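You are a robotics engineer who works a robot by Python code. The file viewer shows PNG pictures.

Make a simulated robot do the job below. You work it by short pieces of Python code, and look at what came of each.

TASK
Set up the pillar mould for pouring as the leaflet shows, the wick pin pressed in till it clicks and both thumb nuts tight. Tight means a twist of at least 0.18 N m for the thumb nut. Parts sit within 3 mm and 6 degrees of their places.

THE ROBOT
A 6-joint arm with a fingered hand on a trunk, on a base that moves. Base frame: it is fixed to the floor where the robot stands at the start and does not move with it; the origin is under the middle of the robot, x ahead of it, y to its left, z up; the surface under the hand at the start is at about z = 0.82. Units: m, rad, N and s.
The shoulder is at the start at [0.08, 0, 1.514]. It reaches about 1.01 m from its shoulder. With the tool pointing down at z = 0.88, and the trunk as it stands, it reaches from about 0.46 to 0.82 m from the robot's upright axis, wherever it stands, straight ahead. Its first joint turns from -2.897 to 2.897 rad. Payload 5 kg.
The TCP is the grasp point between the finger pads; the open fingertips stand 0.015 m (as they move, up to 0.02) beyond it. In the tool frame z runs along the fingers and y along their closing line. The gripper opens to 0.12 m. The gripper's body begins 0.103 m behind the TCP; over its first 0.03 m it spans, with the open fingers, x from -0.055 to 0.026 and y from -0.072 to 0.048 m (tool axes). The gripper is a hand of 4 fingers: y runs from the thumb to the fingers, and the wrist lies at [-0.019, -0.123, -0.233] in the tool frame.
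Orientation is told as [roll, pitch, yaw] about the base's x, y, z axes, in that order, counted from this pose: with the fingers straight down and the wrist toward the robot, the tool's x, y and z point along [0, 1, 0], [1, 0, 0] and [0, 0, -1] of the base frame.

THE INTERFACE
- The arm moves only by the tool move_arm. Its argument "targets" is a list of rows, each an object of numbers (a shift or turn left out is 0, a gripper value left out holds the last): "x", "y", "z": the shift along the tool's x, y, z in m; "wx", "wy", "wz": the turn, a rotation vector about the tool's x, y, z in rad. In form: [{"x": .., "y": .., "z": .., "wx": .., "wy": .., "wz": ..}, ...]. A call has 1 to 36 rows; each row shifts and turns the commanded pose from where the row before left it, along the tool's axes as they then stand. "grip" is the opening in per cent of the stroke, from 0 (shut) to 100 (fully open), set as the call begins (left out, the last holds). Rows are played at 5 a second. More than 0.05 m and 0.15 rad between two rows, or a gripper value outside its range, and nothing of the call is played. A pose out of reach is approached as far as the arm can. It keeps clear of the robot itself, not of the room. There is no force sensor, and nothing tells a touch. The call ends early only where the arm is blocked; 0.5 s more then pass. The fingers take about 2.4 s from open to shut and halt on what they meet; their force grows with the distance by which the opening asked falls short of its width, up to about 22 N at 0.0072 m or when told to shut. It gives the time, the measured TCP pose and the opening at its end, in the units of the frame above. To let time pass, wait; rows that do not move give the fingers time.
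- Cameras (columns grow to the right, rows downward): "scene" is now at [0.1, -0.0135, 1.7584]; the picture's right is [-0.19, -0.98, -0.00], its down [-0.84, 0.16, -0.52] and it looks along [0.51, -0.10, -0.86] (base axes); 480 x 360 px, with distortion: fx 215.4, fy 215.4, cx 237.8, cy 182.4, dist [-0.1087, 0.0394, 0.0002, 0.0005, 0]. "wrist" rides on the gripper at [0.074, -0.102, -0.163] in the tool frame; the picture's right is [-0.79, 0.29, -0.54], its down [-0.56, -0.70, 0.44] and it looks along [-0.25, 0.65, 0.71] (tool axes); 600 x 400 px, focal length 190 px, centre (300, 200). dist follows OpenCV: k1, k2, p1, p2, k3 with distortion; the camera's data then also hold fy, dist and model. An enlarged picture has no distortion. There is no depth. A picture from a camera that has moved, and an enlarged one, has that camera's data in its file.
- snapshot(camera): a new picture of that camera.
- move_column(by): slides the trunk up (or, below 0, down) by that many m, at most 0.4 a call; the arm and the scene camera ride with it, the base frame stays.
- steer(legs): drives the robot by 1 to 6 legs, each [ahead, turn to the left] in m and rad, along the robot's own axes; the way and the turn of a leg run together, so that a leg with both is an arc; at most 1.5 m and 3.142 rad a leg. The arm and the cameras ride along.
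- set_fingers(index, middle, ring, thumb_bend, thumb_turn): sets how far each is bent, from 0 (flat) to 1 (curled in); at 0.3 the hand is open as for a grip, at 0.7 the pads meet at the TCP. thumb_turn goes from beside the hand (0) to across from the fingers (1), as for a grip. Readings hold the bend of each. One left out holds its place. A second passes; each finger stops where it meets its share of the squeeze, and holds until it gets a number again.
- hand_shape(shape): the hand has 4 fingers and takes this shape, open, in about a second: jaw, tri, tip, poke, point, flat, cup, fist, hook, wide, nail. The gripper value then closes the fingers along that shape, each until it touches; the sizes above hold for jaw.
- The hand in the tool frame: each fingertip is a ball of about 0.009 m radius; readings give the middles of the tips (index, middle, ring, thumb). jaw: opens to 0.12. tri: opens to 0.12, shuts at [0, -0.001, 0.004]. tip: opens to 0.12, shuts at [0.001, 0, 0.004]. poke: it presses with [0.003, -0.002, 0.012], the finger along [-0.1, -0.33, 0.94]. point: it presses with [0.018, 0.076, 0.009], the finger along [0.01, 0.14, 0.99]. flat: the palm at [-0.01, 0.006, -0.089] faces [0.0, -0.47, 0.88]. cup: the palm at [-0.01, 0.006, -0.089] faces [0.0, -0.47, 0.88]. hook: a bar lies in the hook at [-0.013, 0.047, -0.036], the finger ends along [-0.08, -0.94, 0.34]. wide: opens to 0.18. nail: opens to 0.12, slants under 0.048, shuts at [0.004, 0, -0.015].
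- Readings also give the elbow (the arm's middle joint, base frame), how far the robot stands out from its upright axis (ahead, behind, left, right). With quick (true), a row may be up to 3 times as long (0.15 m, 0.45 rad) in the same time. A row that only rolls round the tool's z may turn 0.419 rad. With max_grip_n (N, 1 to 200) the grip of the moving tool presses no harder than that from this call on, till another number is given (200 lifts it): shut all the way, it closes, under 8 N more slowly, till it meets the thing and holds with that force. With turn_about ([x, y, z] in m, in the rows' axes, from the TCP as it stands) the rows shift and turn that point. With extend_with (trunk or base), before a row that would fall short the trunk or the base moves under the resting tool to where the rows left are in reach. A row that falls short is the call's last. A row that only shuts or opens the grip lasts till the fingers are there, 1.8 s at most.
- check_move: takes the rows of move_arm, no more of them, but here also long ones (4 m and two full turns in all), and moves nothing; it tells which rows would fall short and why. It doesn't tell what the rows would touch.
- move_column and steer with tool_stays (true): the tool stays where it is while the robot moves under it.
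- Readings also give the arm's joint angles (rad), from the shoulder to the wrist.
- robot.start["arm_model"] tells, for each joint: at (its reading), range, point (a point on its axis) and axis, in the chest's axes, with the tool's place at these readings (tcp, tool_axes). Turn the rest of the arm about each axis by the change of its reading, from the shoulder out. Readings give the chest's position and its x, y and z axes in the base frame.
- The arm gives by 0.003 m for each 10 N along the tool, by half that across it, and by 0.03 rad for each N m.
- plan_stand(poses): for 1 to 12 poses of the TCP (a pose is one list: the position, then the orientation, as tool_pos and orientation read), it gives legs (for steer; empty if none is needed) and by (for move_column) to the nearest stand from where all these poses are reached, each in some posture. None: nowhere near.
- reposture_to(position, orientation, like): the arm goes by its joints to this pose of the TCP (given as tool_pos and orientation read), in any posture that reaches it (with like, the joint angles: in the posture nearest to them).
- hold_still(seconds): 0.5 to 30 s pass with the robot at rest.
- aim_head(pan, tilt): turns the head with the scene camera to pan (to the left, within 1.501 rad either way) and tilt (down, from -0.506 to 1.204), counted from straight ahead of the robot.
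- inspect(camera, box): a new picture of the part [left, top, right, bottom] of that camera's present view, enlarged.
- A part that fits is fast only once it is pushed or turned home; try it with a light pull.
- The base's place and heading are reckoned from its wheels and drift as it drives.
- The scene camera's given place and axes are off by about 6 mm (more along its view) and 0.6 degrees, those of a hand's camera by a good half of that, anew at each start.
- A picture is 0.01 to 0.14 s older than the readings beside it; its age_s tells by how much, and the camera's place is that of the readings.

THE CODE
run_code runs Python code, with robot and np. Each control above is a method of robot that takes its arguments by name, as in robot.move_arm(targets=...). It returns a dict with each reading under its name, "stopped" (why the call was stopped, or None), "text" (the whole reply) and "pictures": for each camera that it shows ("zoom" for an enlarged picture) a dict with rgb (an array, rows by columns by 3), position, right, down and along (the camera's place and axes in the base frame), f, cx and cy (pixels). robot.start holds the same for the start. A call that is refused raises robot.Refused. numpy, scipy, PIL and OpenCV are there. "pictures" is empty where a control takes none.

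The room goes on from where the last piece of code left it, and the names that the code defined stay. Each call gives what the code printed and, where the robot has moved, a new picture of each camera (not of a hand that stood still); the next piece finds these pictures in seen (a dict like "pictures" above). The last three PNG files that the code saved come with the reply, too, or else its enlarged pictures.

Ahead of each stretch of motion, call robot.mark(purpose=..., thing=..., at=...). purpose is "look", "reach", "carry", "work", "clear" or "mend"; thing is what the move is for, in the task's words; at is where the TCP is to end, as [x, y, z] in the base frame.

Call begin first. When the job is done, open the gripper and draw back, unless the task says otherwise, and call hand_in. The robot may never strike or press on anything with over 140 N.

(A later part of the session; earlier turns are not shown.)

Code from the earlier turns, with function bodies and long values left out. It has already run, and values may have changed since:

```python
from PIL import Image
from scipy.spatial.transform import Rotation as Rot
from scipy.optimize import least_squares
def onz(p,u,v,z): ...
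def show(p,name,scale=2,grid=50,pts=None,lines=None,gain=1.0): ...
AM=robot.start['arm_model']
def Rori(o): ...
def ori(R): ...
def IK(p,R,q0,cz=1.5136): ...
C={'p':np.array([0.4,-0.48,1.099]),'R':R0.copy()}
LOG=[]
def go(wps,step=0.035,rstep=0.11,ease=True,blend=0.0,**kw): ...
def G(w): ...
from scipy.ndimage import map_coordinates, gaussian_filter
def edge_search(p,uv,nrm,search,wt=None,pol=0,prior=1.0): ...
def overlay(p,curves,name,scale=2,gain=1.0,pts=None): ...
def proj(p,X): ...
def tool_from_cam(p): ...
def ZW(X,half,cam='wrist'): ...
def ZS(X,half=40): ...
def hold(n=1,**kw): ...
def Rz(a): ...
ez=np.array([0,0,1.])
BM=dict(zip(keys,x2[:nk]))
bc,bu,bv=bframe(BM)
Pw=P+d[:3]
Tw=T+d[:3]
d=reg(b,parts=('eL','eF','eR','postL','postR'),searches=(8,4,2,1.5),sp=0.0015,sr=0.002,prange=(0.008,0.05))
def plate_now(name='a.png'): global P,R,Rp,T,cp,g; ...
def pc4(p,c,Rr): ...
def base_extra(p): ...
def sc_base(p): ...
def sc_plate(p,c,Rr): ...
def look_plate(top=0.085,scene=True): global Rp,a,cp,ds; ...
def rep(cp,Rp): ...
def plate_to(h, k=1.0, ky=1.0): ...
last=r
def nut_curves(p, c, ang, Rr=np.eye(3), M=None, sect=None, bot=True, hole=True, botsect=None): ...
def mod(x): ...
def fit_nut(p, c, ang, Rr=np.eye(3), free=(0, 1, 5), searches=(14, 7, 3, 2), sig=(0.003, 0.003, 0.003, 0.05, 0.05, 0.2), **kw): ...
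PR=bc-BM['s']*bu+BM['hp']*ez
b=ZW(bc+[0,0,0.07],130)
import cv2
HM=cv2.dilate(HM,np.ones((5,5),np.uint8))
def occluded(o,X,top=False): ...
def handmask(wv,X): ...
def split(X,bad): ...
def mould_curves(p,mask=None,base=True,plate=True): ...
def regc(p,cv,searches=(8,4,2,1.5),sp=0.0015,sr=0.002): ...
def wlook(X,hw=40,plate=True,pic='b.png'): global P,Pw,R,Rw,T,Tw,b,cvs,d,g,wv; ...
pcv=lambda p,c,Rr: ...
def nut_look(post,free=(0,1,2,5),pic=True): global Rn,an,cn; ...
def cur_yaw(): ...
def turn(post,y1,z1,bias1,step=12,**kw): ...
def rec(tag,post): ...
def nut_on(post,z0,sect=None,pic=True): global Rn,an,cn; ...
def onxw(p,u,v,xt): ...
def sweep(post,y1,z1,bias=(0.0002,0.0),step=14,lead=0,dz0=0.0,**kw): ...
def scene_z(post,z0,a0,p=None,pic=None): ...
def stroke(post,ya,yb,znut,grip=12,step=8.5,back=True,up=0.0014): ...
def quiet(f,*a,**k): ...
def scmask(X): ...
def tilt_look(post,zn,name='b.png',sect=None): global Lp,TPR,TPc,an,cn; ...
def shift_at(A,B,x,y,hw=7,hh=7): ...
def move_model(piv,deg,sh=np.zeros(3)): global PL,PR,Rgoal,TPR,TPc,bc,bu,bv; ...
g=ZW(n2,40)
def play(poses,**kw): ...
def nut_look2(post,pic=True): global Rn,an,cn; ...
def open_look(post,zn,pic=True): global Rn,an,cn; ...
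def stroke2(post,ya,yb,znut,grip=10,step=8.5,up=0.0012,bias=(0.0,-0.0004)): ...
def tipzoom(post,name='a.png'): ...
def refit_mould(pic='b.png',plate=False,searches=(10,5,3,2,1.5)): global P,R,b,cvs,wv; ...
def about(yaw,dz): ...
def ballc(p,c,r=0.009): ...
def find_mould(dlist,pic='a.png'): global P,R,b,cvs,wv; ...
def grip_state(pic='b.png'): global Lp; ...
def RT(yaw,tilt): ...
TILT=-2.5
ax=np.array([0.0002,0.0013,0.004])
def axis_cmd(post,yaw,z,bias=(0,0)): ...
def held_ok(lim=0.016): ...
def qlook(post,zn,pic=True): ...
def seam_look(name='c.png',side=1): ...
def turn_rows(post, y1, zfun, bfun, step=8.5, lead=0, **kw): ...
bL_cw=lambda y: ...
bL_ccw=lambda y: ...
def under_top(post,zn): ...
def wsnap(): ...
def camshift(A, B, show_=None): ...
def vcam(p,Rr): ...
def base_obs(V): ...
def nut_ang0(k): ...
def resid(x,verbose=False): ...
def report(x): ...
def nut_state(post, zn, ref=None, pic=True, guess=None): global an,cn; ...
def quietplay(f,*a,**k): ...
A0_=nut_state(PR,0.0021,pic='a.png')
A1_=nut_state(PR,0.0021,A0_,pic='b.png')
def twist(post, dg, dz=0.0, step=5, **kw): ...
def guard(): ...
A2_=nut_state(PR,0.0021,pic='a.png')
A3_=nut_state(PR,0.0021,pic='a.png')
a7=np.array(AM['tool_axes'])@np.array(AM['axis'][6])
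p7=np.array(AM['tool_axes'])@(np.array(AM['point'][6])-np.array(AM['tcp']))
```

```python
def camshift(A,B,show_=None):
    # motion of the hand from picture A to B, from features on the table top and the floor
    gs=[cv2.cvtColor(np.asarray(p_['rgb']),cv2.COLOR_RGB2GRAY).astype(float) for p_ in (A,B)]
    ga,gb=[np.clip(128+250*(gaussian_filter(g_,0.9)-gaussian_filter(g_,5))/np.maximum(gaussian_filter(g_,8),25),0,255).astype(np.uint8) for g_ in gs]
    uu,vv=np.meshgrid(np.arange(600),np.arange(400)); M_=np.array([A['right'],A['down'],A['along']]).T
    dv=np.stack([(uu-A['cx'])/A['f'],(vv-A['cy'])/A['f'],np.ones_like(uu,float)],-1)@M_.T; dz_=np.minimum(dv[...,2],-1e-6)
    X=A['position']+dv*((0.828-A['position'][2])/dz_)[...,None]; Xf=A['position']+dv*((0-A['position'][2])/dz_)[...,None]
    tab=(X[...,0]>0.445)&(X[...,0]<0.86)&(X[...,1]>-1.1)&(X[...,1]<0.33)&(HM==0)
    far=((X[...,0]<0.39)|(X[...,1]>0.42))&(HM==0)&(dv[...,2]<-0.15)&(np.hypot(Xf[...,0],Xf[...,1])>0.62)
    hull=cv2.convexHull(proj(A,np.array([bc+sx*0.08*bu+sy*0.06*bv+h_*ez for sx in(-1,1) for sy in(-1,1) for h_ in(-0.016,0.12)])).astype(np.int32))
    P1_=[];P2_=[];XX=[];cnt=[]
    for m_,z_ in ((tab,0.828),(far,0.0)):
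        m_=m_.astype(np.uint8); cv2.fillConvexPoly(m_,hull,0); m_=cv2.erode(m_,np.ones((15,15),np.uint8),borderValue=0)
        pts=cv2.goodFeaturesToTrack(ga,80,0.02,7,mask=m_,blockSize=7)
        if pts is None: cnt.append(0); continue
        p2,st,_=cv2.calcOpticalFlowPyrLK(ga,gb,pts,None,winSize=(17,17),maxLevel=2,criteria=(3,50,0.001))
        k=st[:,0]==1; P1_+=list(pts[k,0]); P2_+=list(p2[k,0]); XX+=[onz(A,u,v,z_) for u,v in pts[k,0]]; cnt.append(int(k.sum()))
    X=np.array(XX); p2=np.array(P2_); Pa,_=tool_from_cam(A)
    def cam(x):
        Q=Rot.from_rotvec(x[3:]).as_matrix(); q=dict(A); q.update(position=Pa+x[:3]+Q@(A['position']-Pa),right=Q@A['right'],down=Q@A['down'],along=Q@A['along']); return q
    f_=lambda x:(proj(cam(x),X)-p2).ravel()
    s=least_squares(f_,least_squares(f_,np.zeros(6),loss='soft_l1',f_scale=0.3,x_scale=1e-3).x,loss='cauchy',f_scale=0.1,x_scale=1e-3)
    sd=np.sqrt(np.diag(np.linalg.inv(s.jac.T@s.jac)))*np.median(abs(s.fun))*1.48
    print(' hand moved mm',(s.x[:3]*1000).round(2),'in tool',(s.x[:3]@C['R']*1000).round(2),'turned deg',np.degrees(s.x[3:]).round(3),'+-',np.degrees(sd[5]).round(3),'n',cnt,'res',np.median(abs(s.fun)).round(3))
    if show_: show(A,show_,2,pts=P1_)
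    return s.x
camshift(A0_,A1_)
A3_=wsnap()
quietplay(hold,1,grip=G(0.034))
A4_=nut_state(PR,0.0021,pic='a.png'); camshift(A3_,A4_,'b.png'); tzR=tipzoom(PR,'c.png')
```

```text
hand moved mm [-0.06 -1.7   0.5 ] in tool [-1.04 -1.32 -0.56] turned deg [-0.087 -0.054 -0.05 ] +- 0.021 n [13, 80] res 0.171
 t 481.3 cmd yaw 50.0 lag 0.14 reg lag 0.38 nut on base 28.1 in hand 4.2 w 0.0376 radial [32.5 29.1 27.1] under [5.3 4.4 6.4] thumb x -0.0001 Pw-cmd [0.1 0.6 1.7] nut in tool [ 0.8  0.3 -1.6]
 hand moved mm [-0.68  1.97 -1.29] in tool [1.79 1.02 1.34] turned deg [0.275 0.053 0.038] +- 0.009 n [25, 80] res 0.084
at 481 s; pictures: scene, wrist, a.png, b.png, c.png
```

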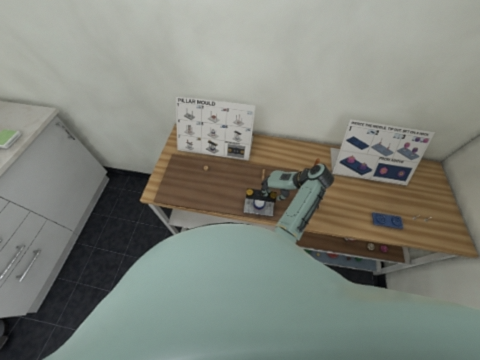

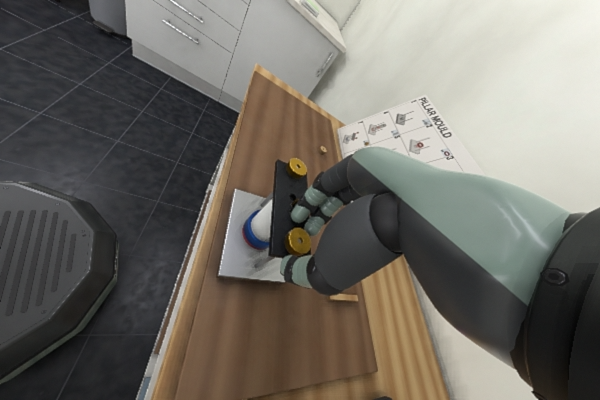

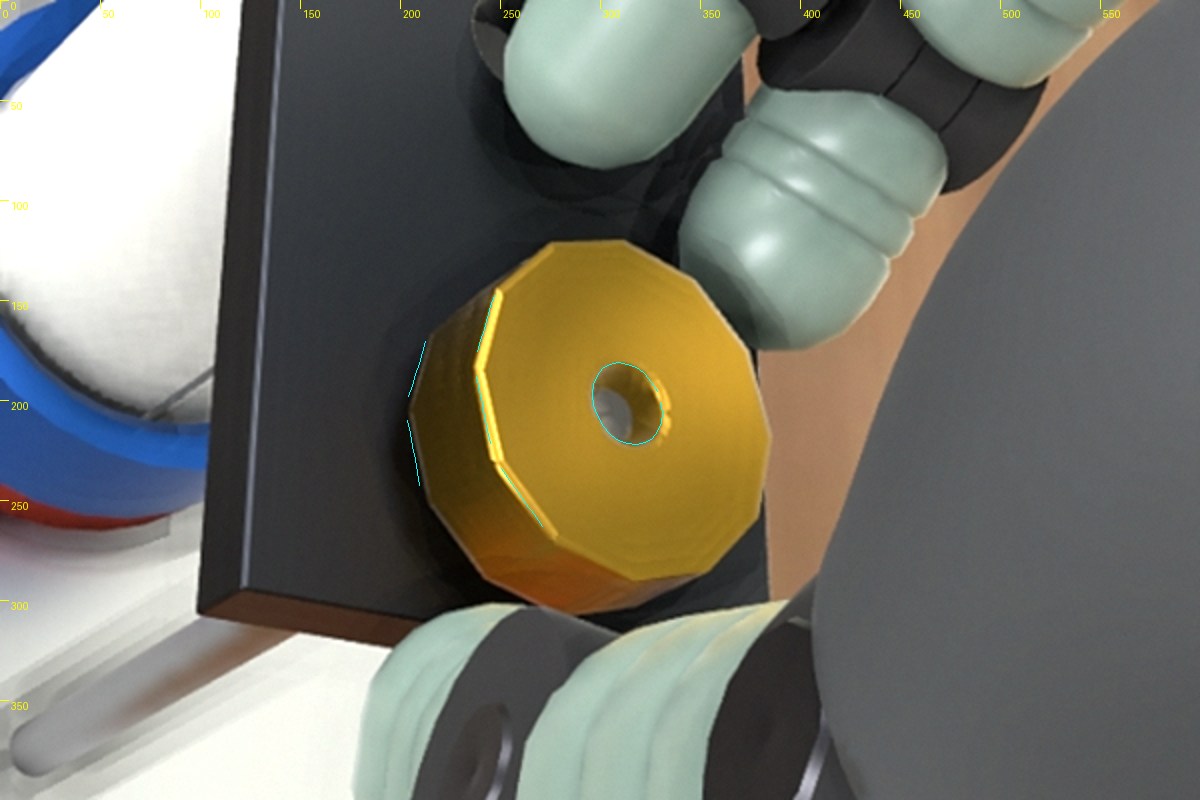

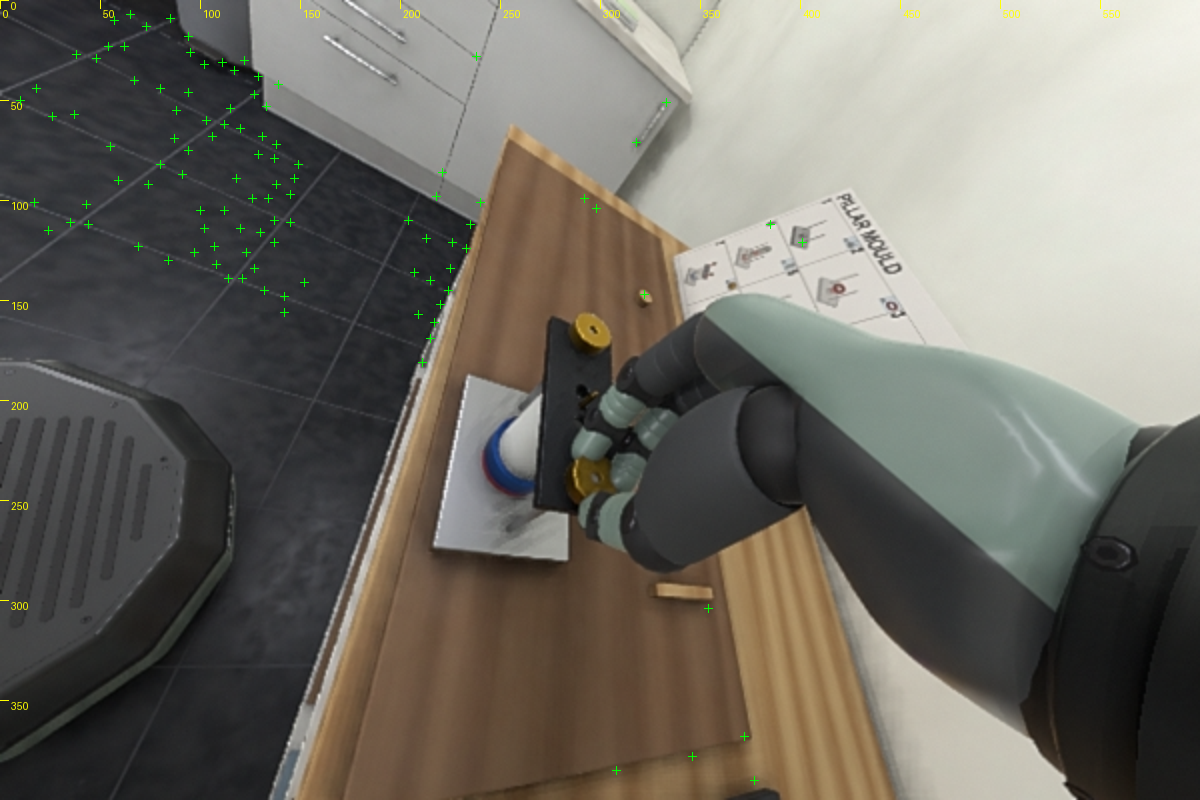

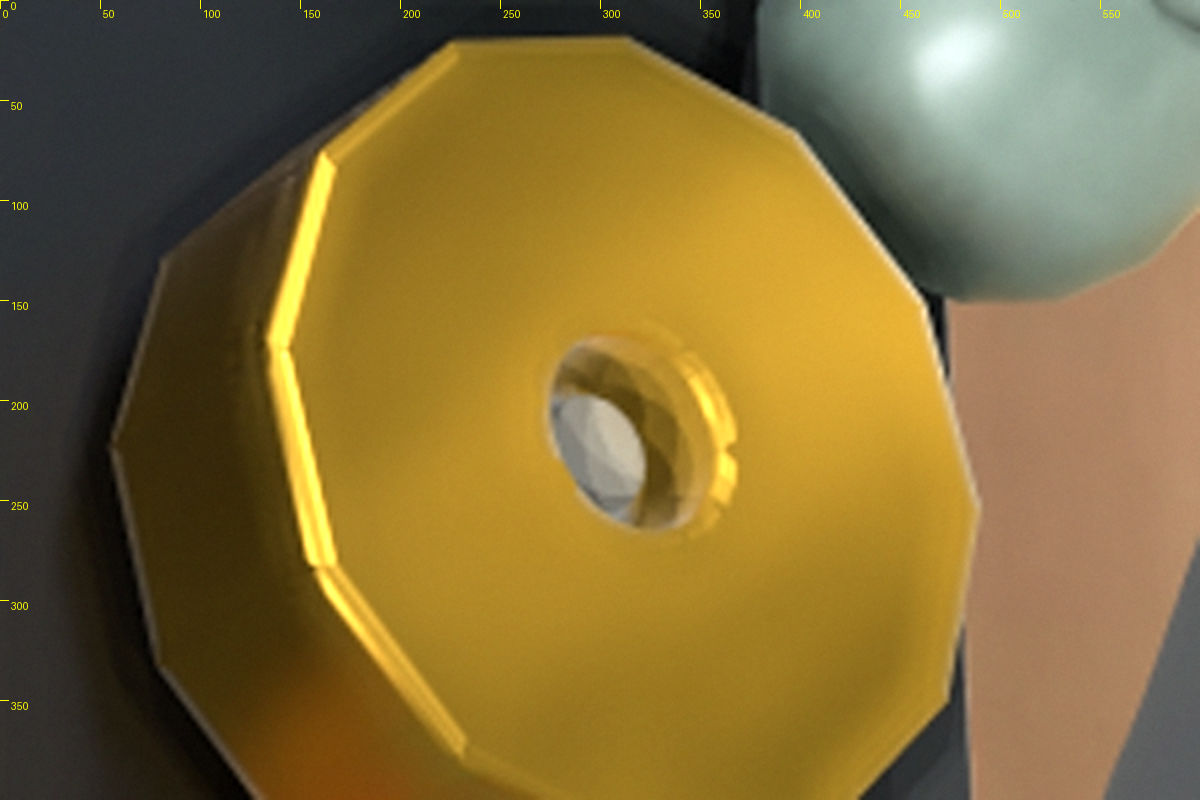

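```python
quietplay(hold,1,grip=G(0.010),max_grip_n=9)
A5_=nut_state(PR,0.0021,A4_,pic='a.png'); guard()
twist(PR,-8,step=4); A6_=nut_state(PR,0.0021,pic='b.png'); guard()
twist(PR,-8,step=4); A7_=nut_state(PR,0.0021,pic='c.png'); guard(); print(last['fingertips'])
```

```text
t 482.6 cmd yaw 50.0 lag 0.15 reg lag 0.40 nut on base 29.2 in hand 5.2 w 0.0175 radial [20.1 19.1 18.2] under [4.9 4.1 5.8] thumb x -0.0005 Pw-cmd [0.  0.1 1.8] nut in tool [ 1.1  0.7 -1.5]
 hand moved mm [-0.03 -0.4   0.33] in tool [-0.24 -0.31 -0.34] turned deg [-0.013 -0.031  0.002] +- 0.005 n [21, 80] res 0.05
 t 483.5 cmd yaw 42.0 lag 0.26 reg lag 0.49 nut on base 2.7 in hand -13.4 w 0.0156 radial [18.8 17.5 18.3] under [4.4 5.3 4.9] thumb x -0.0021 Pw-cmd [-0.4 -1.1  1.6] nut in tool [ 1.6  1.6 -1.6]
 t 484.2 cmd yaw 34.0 lag 0.35 reg lag 0.60 nut on base 29.3 in hand -8.9 w 0.0158 radial [19.3 17.7 18.1] under [4.5 4.2 5.4] thumb x -0.0027 Pw-cmd [-0.5 -0.7  1.5] nut in tool [ 1.5  1.  -1.8]
[[0.0118, 0.0173, 0.0034], [-0.0119, 0.0134, 0.0031], [-0.0323, -0.0054, -0.0783], [-0.0027, -0.0164, 0.0029]]
at 484 s; pictures: scene, wrist, a.png, b.png, c.png
```

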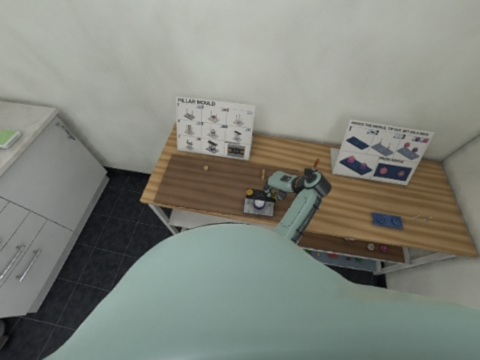

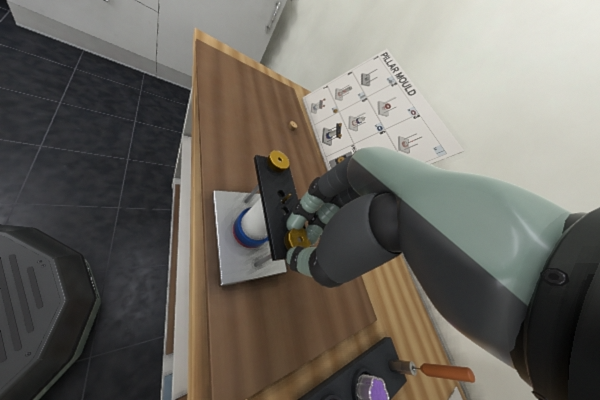

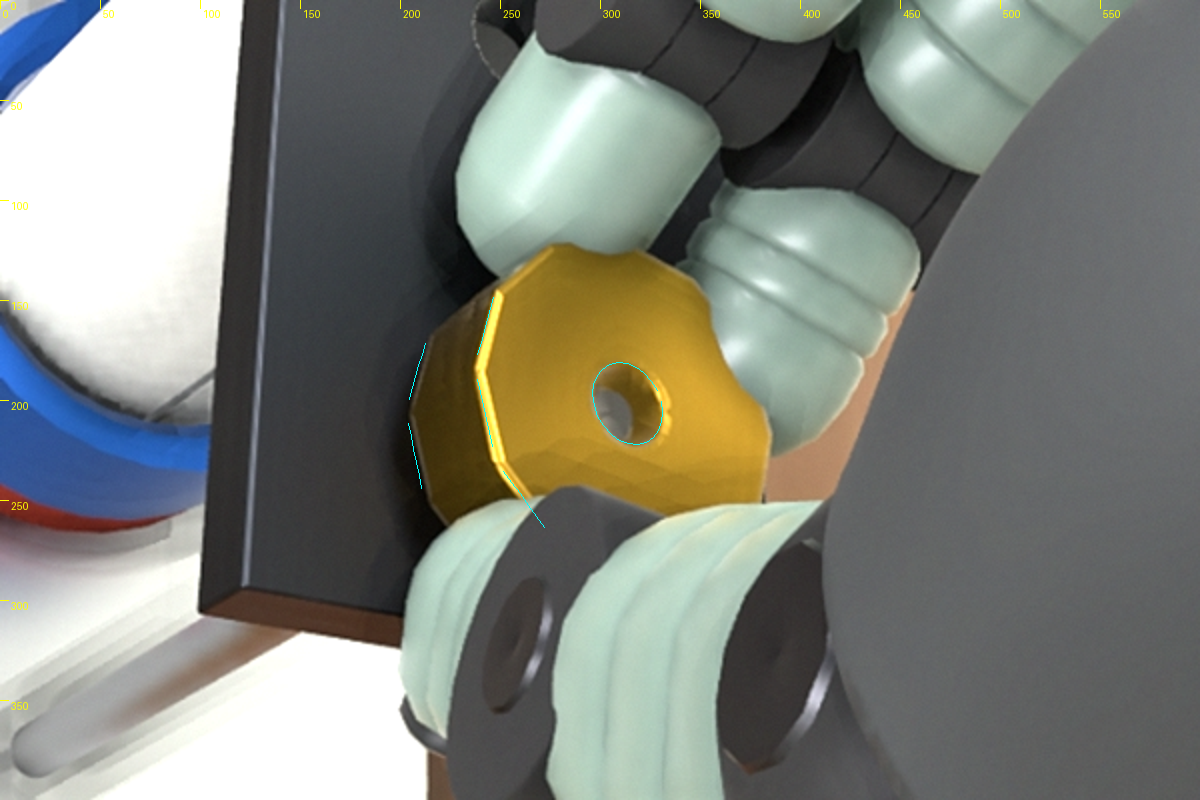

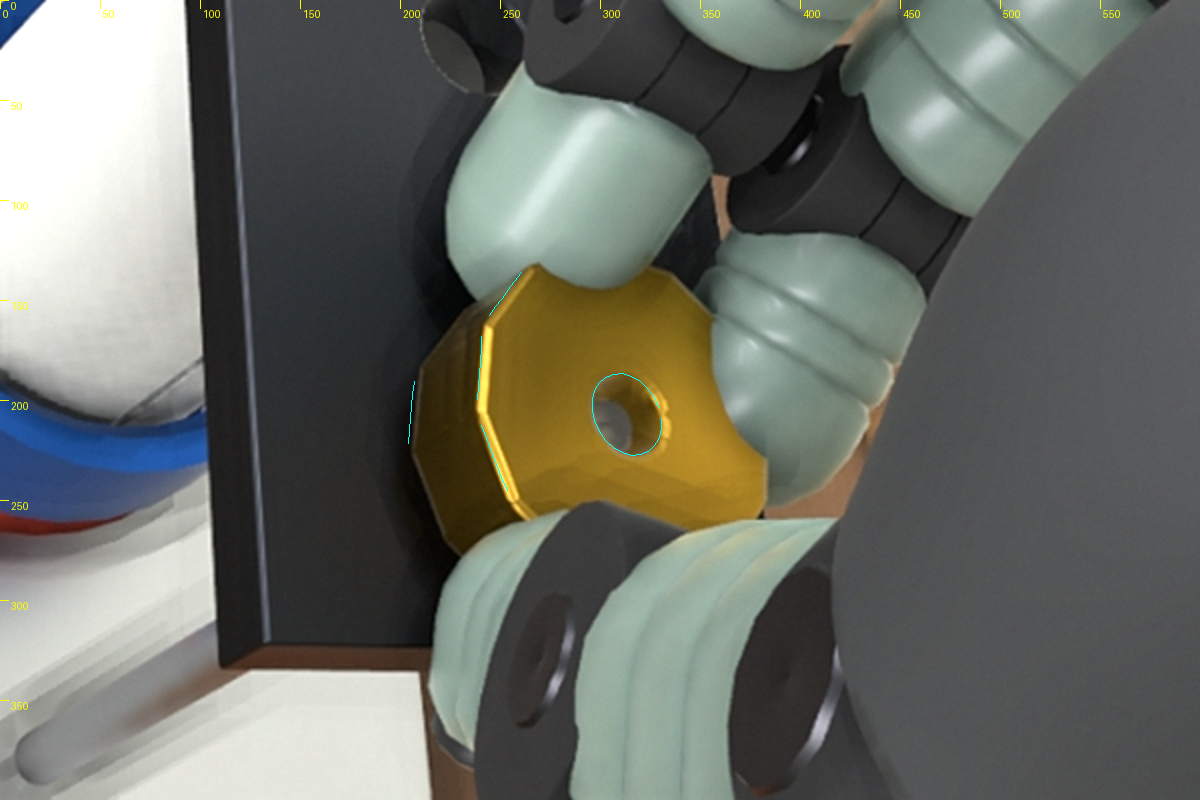

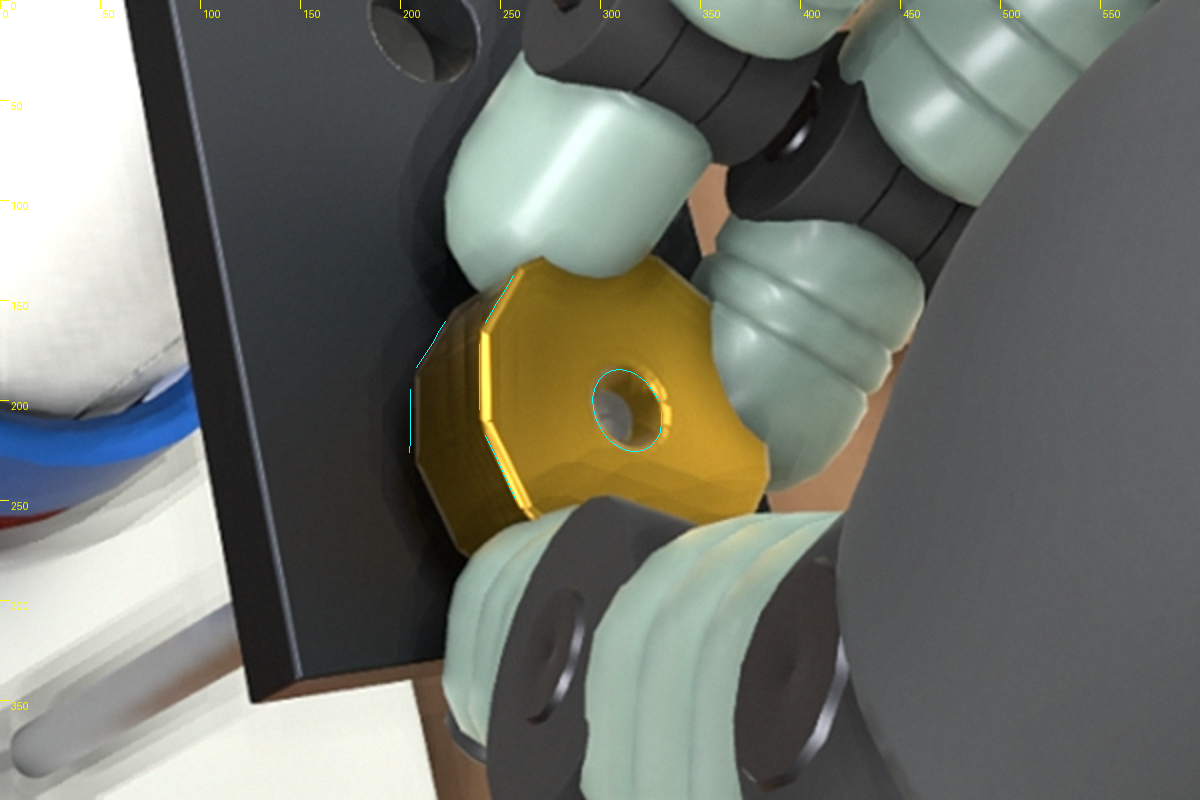

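```python
def avgzoom(X,half,n=16,cam='wrist'):
    ps=[ZW(X,half,cam) for _ in range(n)]; p_=dict(ps[0]); a0=np.asarray(ps[0]['rgb']).astype(np.float32); acc=[a0]
    for q_ in ps[1:]:
        a_=np.asarray(q_['rgb']).astype(np.float32); (dx,dy),_=cv2.phaseCorrelate(a0.mean(2),a_.mean(2))
        acc.append(cv2.warpAffine(a_,np.float32([[1,0,-dx],[0,1,-dy]]),a_.shape[1::-1],borderMode=cv2.BORDER_REPLICATE))
    p_['rgb']=np.mean(acc,0); return p_
za=avgzoom(PR+0.002*ez,12,20)
gr=za['rgb'][...,:2].mean(2); hp_=(gaussian_filter(gr,1.2)-gaussian_filter(gr,10))/np.maximum(gaussian_filter(gr,10),10)
Image.fromarray(np.clip(128+hp_*5000,0,255).astype(np.uint8)).resize((1200,800),Image.BICUBIC).save('a.png')
show(za,'b.png',2,gain=1.6)
A8_=nut_state(PR,0.0021,A7_,pic=False)
```

```text
t 484.2 cmd yaw 34.0 lag 0.35 reg lag 0.62 nut on base 29.5 in hand -8.7 w 0.0158 radial [19.3 17.7 18.1] under [4.4 4.2 5.4] thumb x -0.0027 Pw-cmd [-0.5 -0.8  1.6] nut in tool [ 1.4  1.1 -1.7]
 hand moved mm [-0.04 -0.03  0.02] in tool [-0.   -0.05 -0.02] turned deg [0.002 0.001 0.002] +- 0.001 n [52, 53] res 0.016
at 484 s; pictures: a.png, b.png
```

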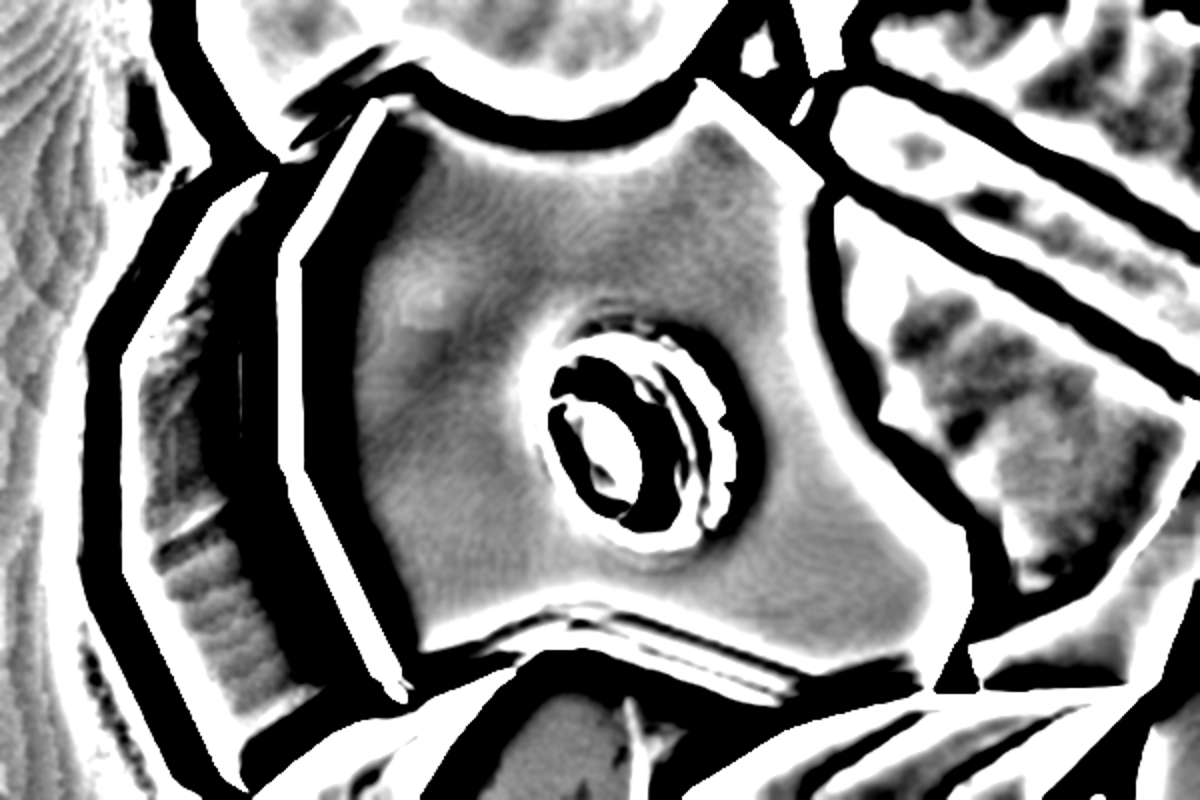

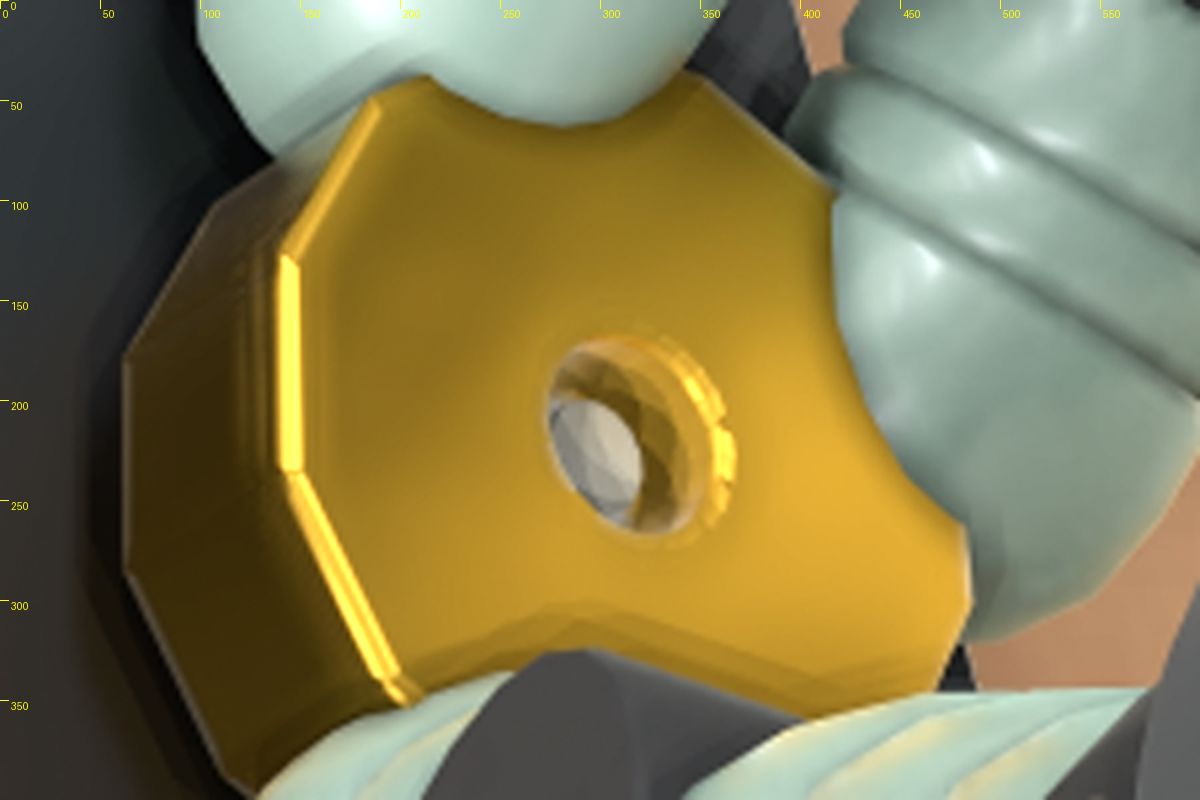

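```python
quietplay(hold,1,grip=G(0.0215))
B0_=nut_state(PR,0.0021,A8_,pic='a.png')
twist(PR,+10,step=4); B1_=nut_state(PR,0.0021,pic='b.png')
twist(PR,+10,step=4); B2_=nut_state(PR,0.0021,pic='c.png')
```

```text
t 485.5 cmd yaw 34.0 lag 0.21 reg lag 0.47 nut on base 29.2 in hand -8.9 w 0.0207 radial [22.4 22.  19.3] under [4.9 5.2 5.8] thumb x -0.0026 Pw-cmd [0.4 0.9 1.3] nut in tool [ 0.7 -0.5 -2.1]
 hand moved mm [ 0.61  0.93 -0.85] in tool [0.43 0.98 0.9 ] turned deg [ 0.037 -0.089  0.009] +- 0.013 n [54, 52] res 0.098
 t 486.6 cmd yaw 44.0 lag -0.00 reg lag 0.38 nut on base 1.8 in hand 13.8 w 0.0208 radial [19.8 20.2 20.2] under [4.3 4.8 4.3] thumb x -0.0028 Pw-cmd [-0.1  0.   1.9] nut in tool [ 1.1  0.8 -1.4]
 t 487.7 cmd yaw 54.0 lag 0.19 reg lag 0.47 nut on base 24.8 in hand -3.3 w 0.022 radial [19.2 20.1 20.7] under [5.1 5.  5.2] thumb x -0.003 Pw-cmd [-0.2  0.   1.8] nut in tool [ 1.1  0.8 -1.5]
at 488 s; pictures: scene, wrist, a.png, b.png, c.png
```

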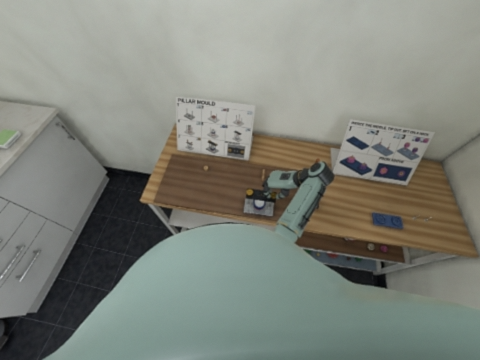

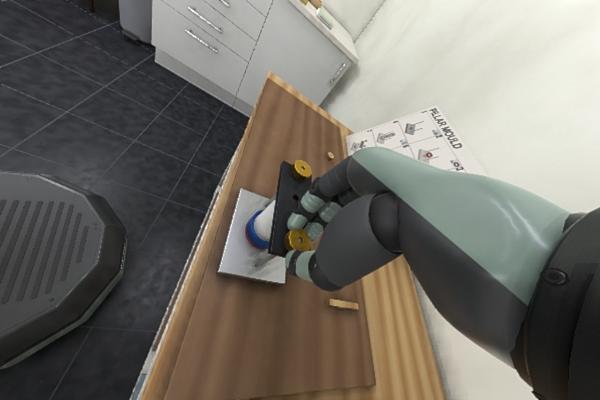

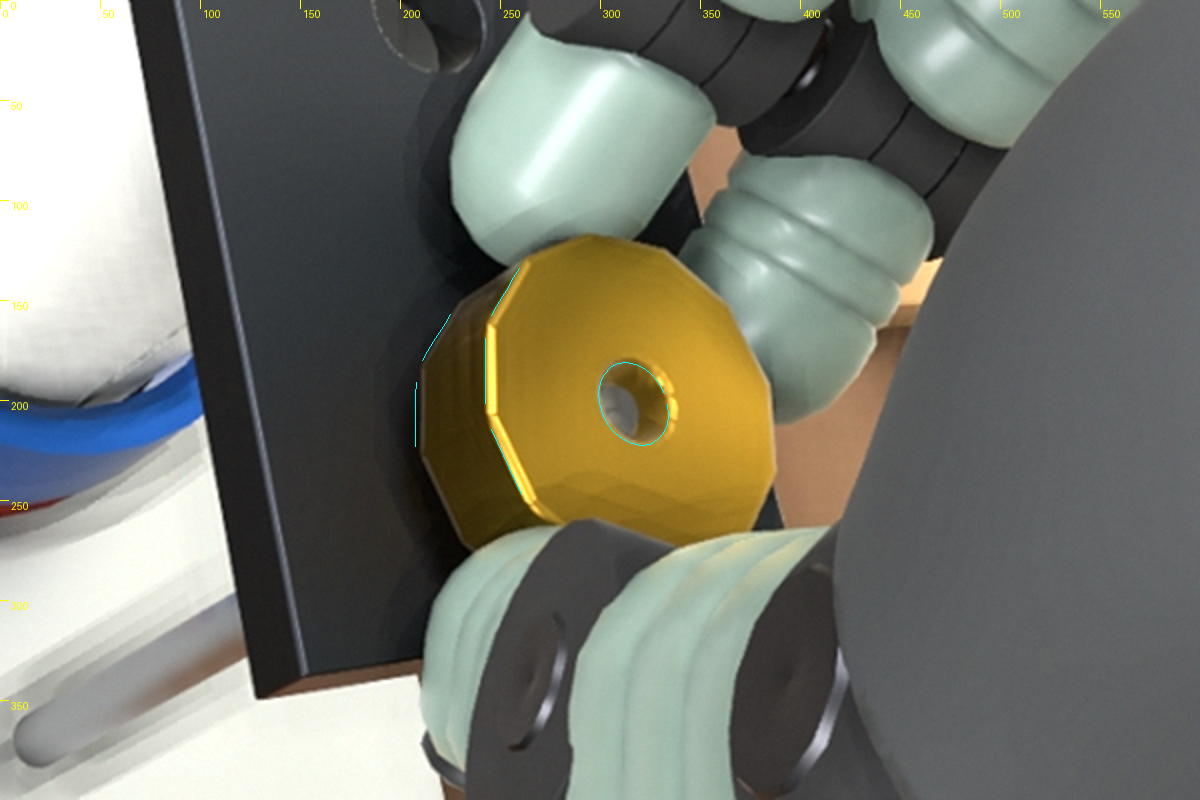

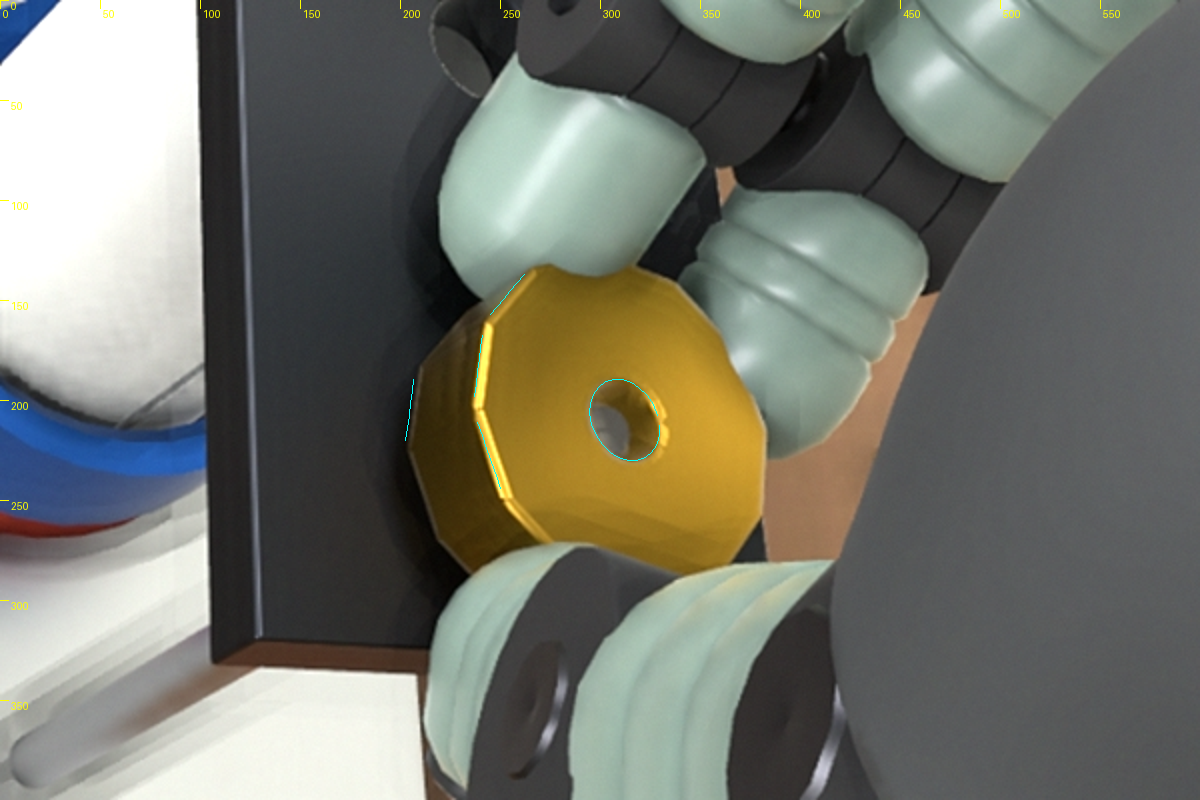

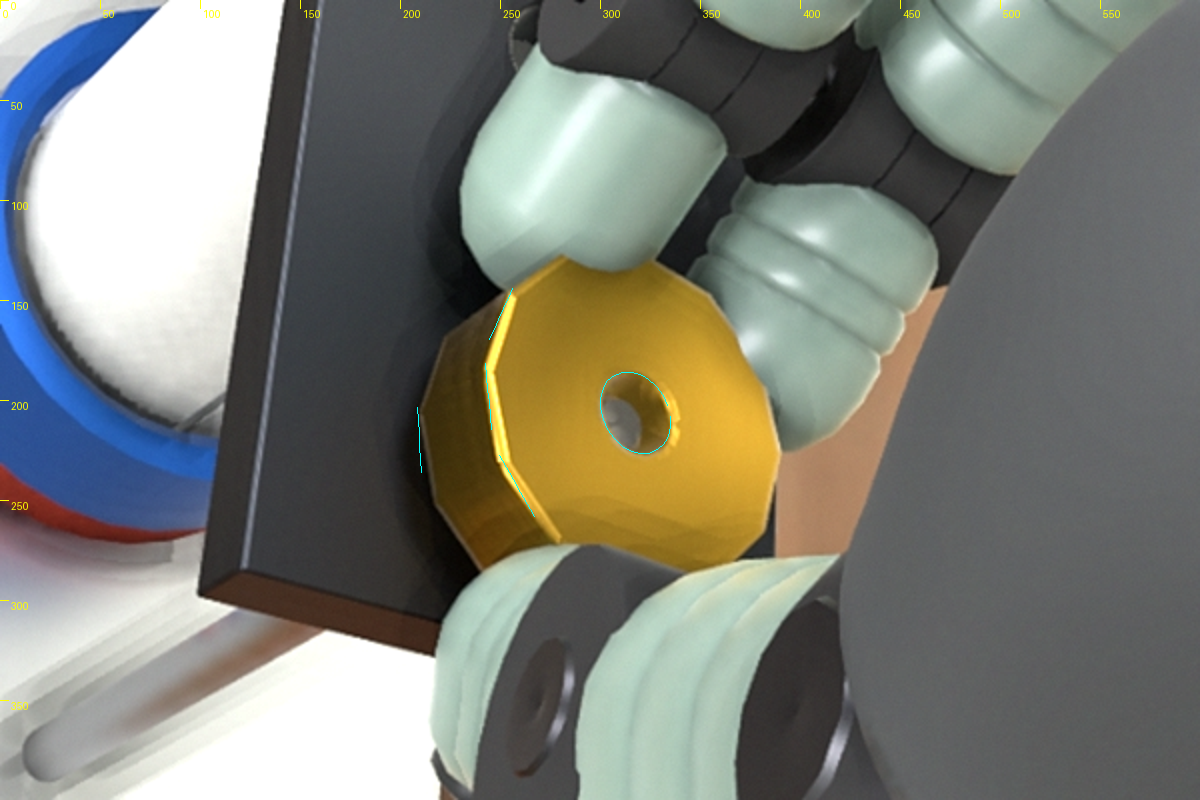

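```python
def nut_angle(post,zn,pic='a.png'):
    # open hand: fit the whole outline, corners included; returns the angle on the base (mod 30)
    quiet(wlook,post,45,pic=None); top=post+zn*ez
    best=None
    for a0 in np.radians([0,7.5,15,22.5]):
        c_,a_,_=quiet(fit_nut,g,top,a0,free=(0,1,5),sig=(0.002,0.002,0.003,0.03,0.03,0.2),searches=(14,8,4,2),sect=[(-69,50),(-180,-69),(110,180)],bot=False)
        sc=np.mean(np.concatenate([np.linalg.norm(edge_search(g,uv,nn,3.0)[0]-uv,axis=1) for X in fit_nut.cv for uv in [proj(g,X)] for t_ in [np.gradient(uv,axis=0)] for nn in [np.stack([t_[:,1],-t_[:,0]],-1)/np.linalg.norm(t_,axis=1)[:,None]]]))
        if best is None or sc<best[0]: best=(sc,c_,a_,fit_nut.cv)
    sc,c_,a_,cv=best; cor_=[c_+0.014*np.array([np.cos(a_+k*np.pi/6),np.sin(a_+k*np.pi/6),0]) for k in range(12)]
    if pic: overlay(g,cv,pic,gain=1.5,pts=cor_)
    rel=(np.degrees(a_)-np.degrees(BM['yaw']))%30
    print(' t',last['t'],'yaw %.1f'%cur_yaw(),'nut on base %.1f'%rel,'fit %.2f'%sc,'nut in tool',((c_-Pw)@Rw*1000).round(1),'under',((top[2]-Tw[[0,1,3],2])*1000).round(1),'Pw-cmd',((Pw-C['p'])*1000).round(1),'reg',(d*1000).round(1),'w',last['width'])
    return rel,(c_-Pw)@Rw
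def pose_at(postC,yaw,z,off):
    Rr=RT(yaw,TILT); p_=np.r_[postC[:2],0]-Rr@np.array([off[0],off[1],0.004]); p_[2]=z; return (p_,Rr)
PRc=PR-np.array([-0.0004,0.0009,0]); OFF=(-0.0015,0.0012)
print(C['p'])
quietplay(go,[pose_at(PRc,78,0.9603,OFF)],rstep=0.13,grip=G(0.033))
aR0,nt=nut_angle(PR,0.0021); tzR0=tipzoom(PR,'b.png'); S_before=ZS(bc+[0,0,0.07],36)
```

```text
[ 0.4957 -0.2458  0.96  ]
 t 489.0 yaw 78.0 nut on base 1.5 fit 0.80 nut in tool [-1.7  2.6 -0.2] under [4.2 3.3 4.1] Pw-cmd [-0.3  0.4  2.8] reg [-0.4 -0.7  0.9 -0.7  0.9  0.9] w 0.034
at 489 s; pictures: scene, wrist, a.png, b.png
```

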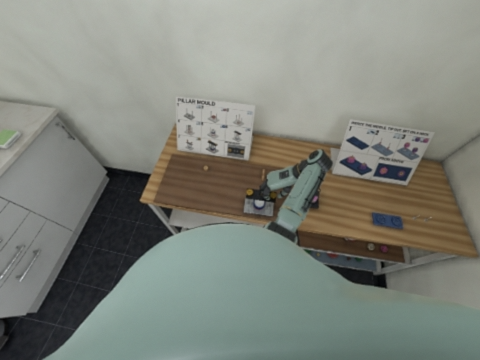

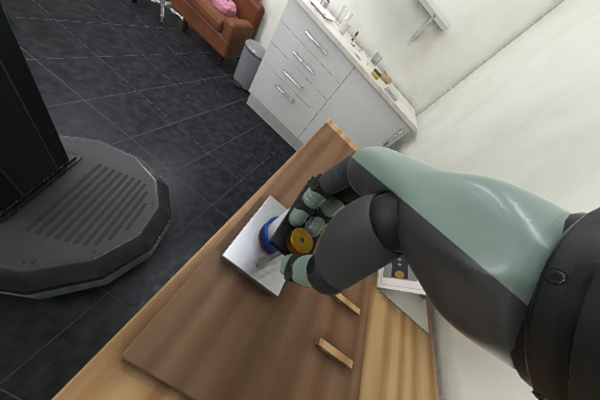

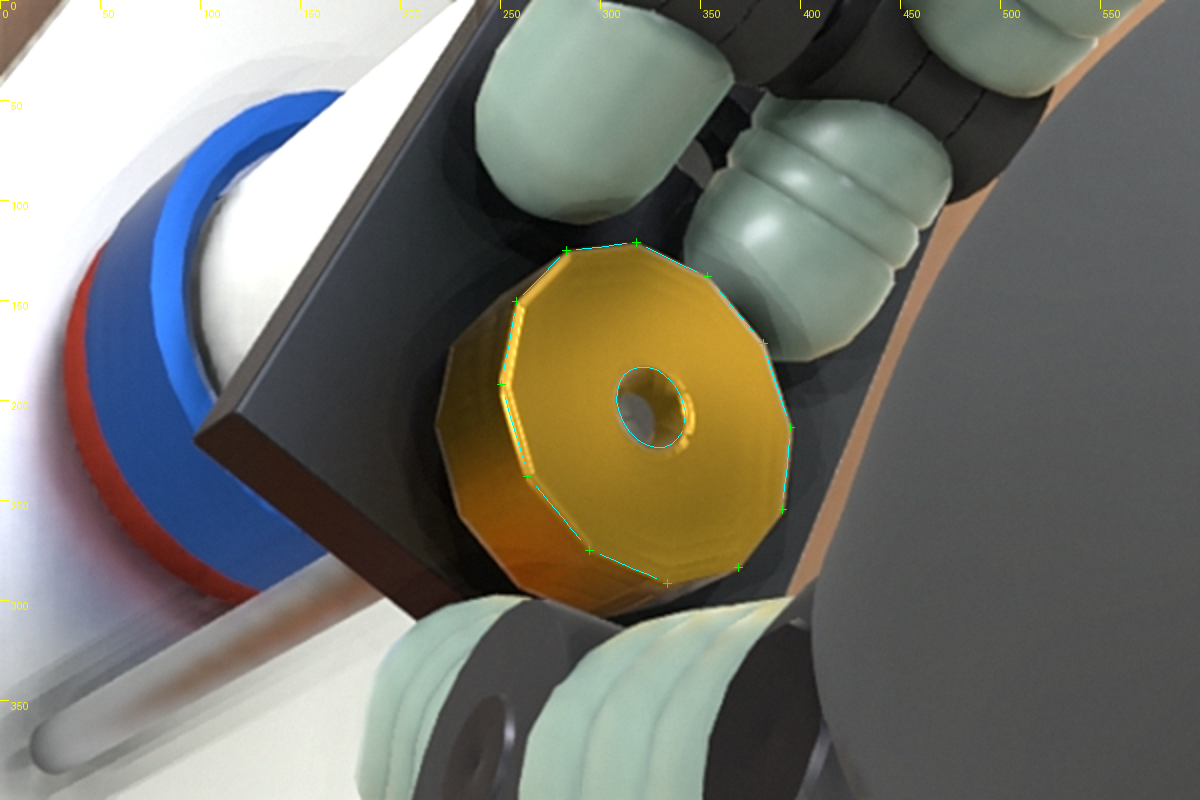

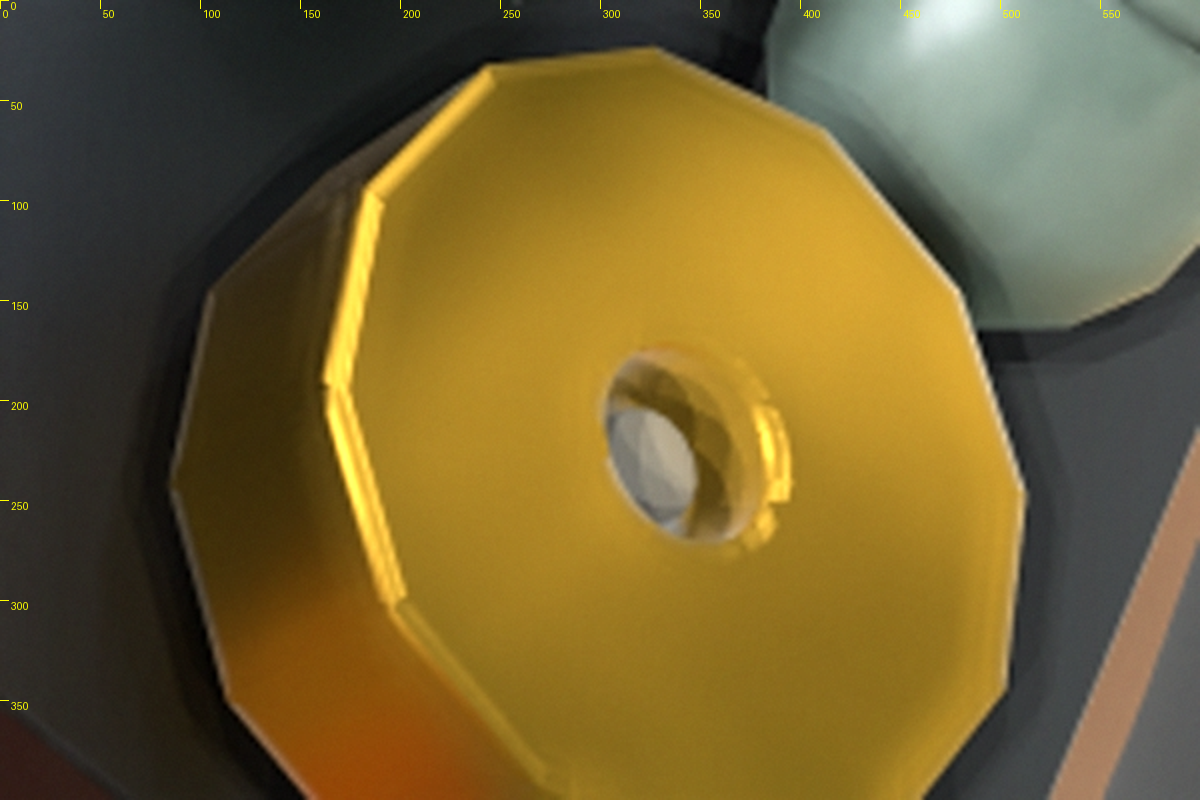

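```python
PRc=PR-np.array([-0.0003,0.0006,0]); 
poses=[(C['p'].copy(),C['R'].copy())]+[pose_at(PRc,y_,0.9600,(-0.0018,0.0012)) for y_ in (56,34)]
play(poses,grip=G(0.009),max_grip_n=200,quick=True)
B3_=nut_state(PR,0.0021,pic='a.png')
quietplay(hold,1,grip=G(0.033))
aR1,nt=nut_angle(PR,0.0021,'b.png'); camshift(B3_,wsnap()); tzR1=tipzoom(PR,'c.png')
```

```text
t 490.7 stopped None 
 pos [ 0.4931 -0.2418  0.9642] cmd [ 0.4936 -0.2444  0.96  ] ori [ 0.11 -2.41 34.09] cmd [ 0.  -2.6 34. ] 
 w 0.0171 bend [0.7, 0.66, 1.0, 0.65, 1.0] q [0.815, 0.195, 0.0, 1.585, 0.679, -1.634, -1.314] chest [-0.0009, 0.0005, 1.5495] 
 tips [[0.0105, 0.0119, 0.0035], [-0.0115, 0.0168, 0.0041], [-0.0334, -0.0075, -0.0759], [-0.0013, -0.0138, 0.0016]]
 t 490.7 cmd yaw 34.0 lag 0.06 reg lag 0.28 nut on base 6.2 in hand -1.7 w 0.0171 radial [16.4 16.9 16.2] under [3.7 4.1 3. ] thumb x -0.0013 Pw-cmd [-1.7  0.8  2.6] nut in tool [-2.2  2.  -0.7]
 t 492.2 yaw 34.0 nut on base 8.2 fit 0.71 nut in tool [-1.   1.3 -0.9] under [3.8 4.6 6.3] Pw-cmd [0.2 0.5 2.3] reg [-0.4 -0.2  0.4 -3.3 -1.1  2.3] w 0.0323
 hand moved mm [ 1.34  0.66 -0.49] in tool [-0.2   1.45  0.55] turned deg [-0.206 -0.241  0.211] +- 0.014 n [54, 44] res 0.1
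at 492 s; pictures: scene, wrist, a.png, b.png, c.png
```

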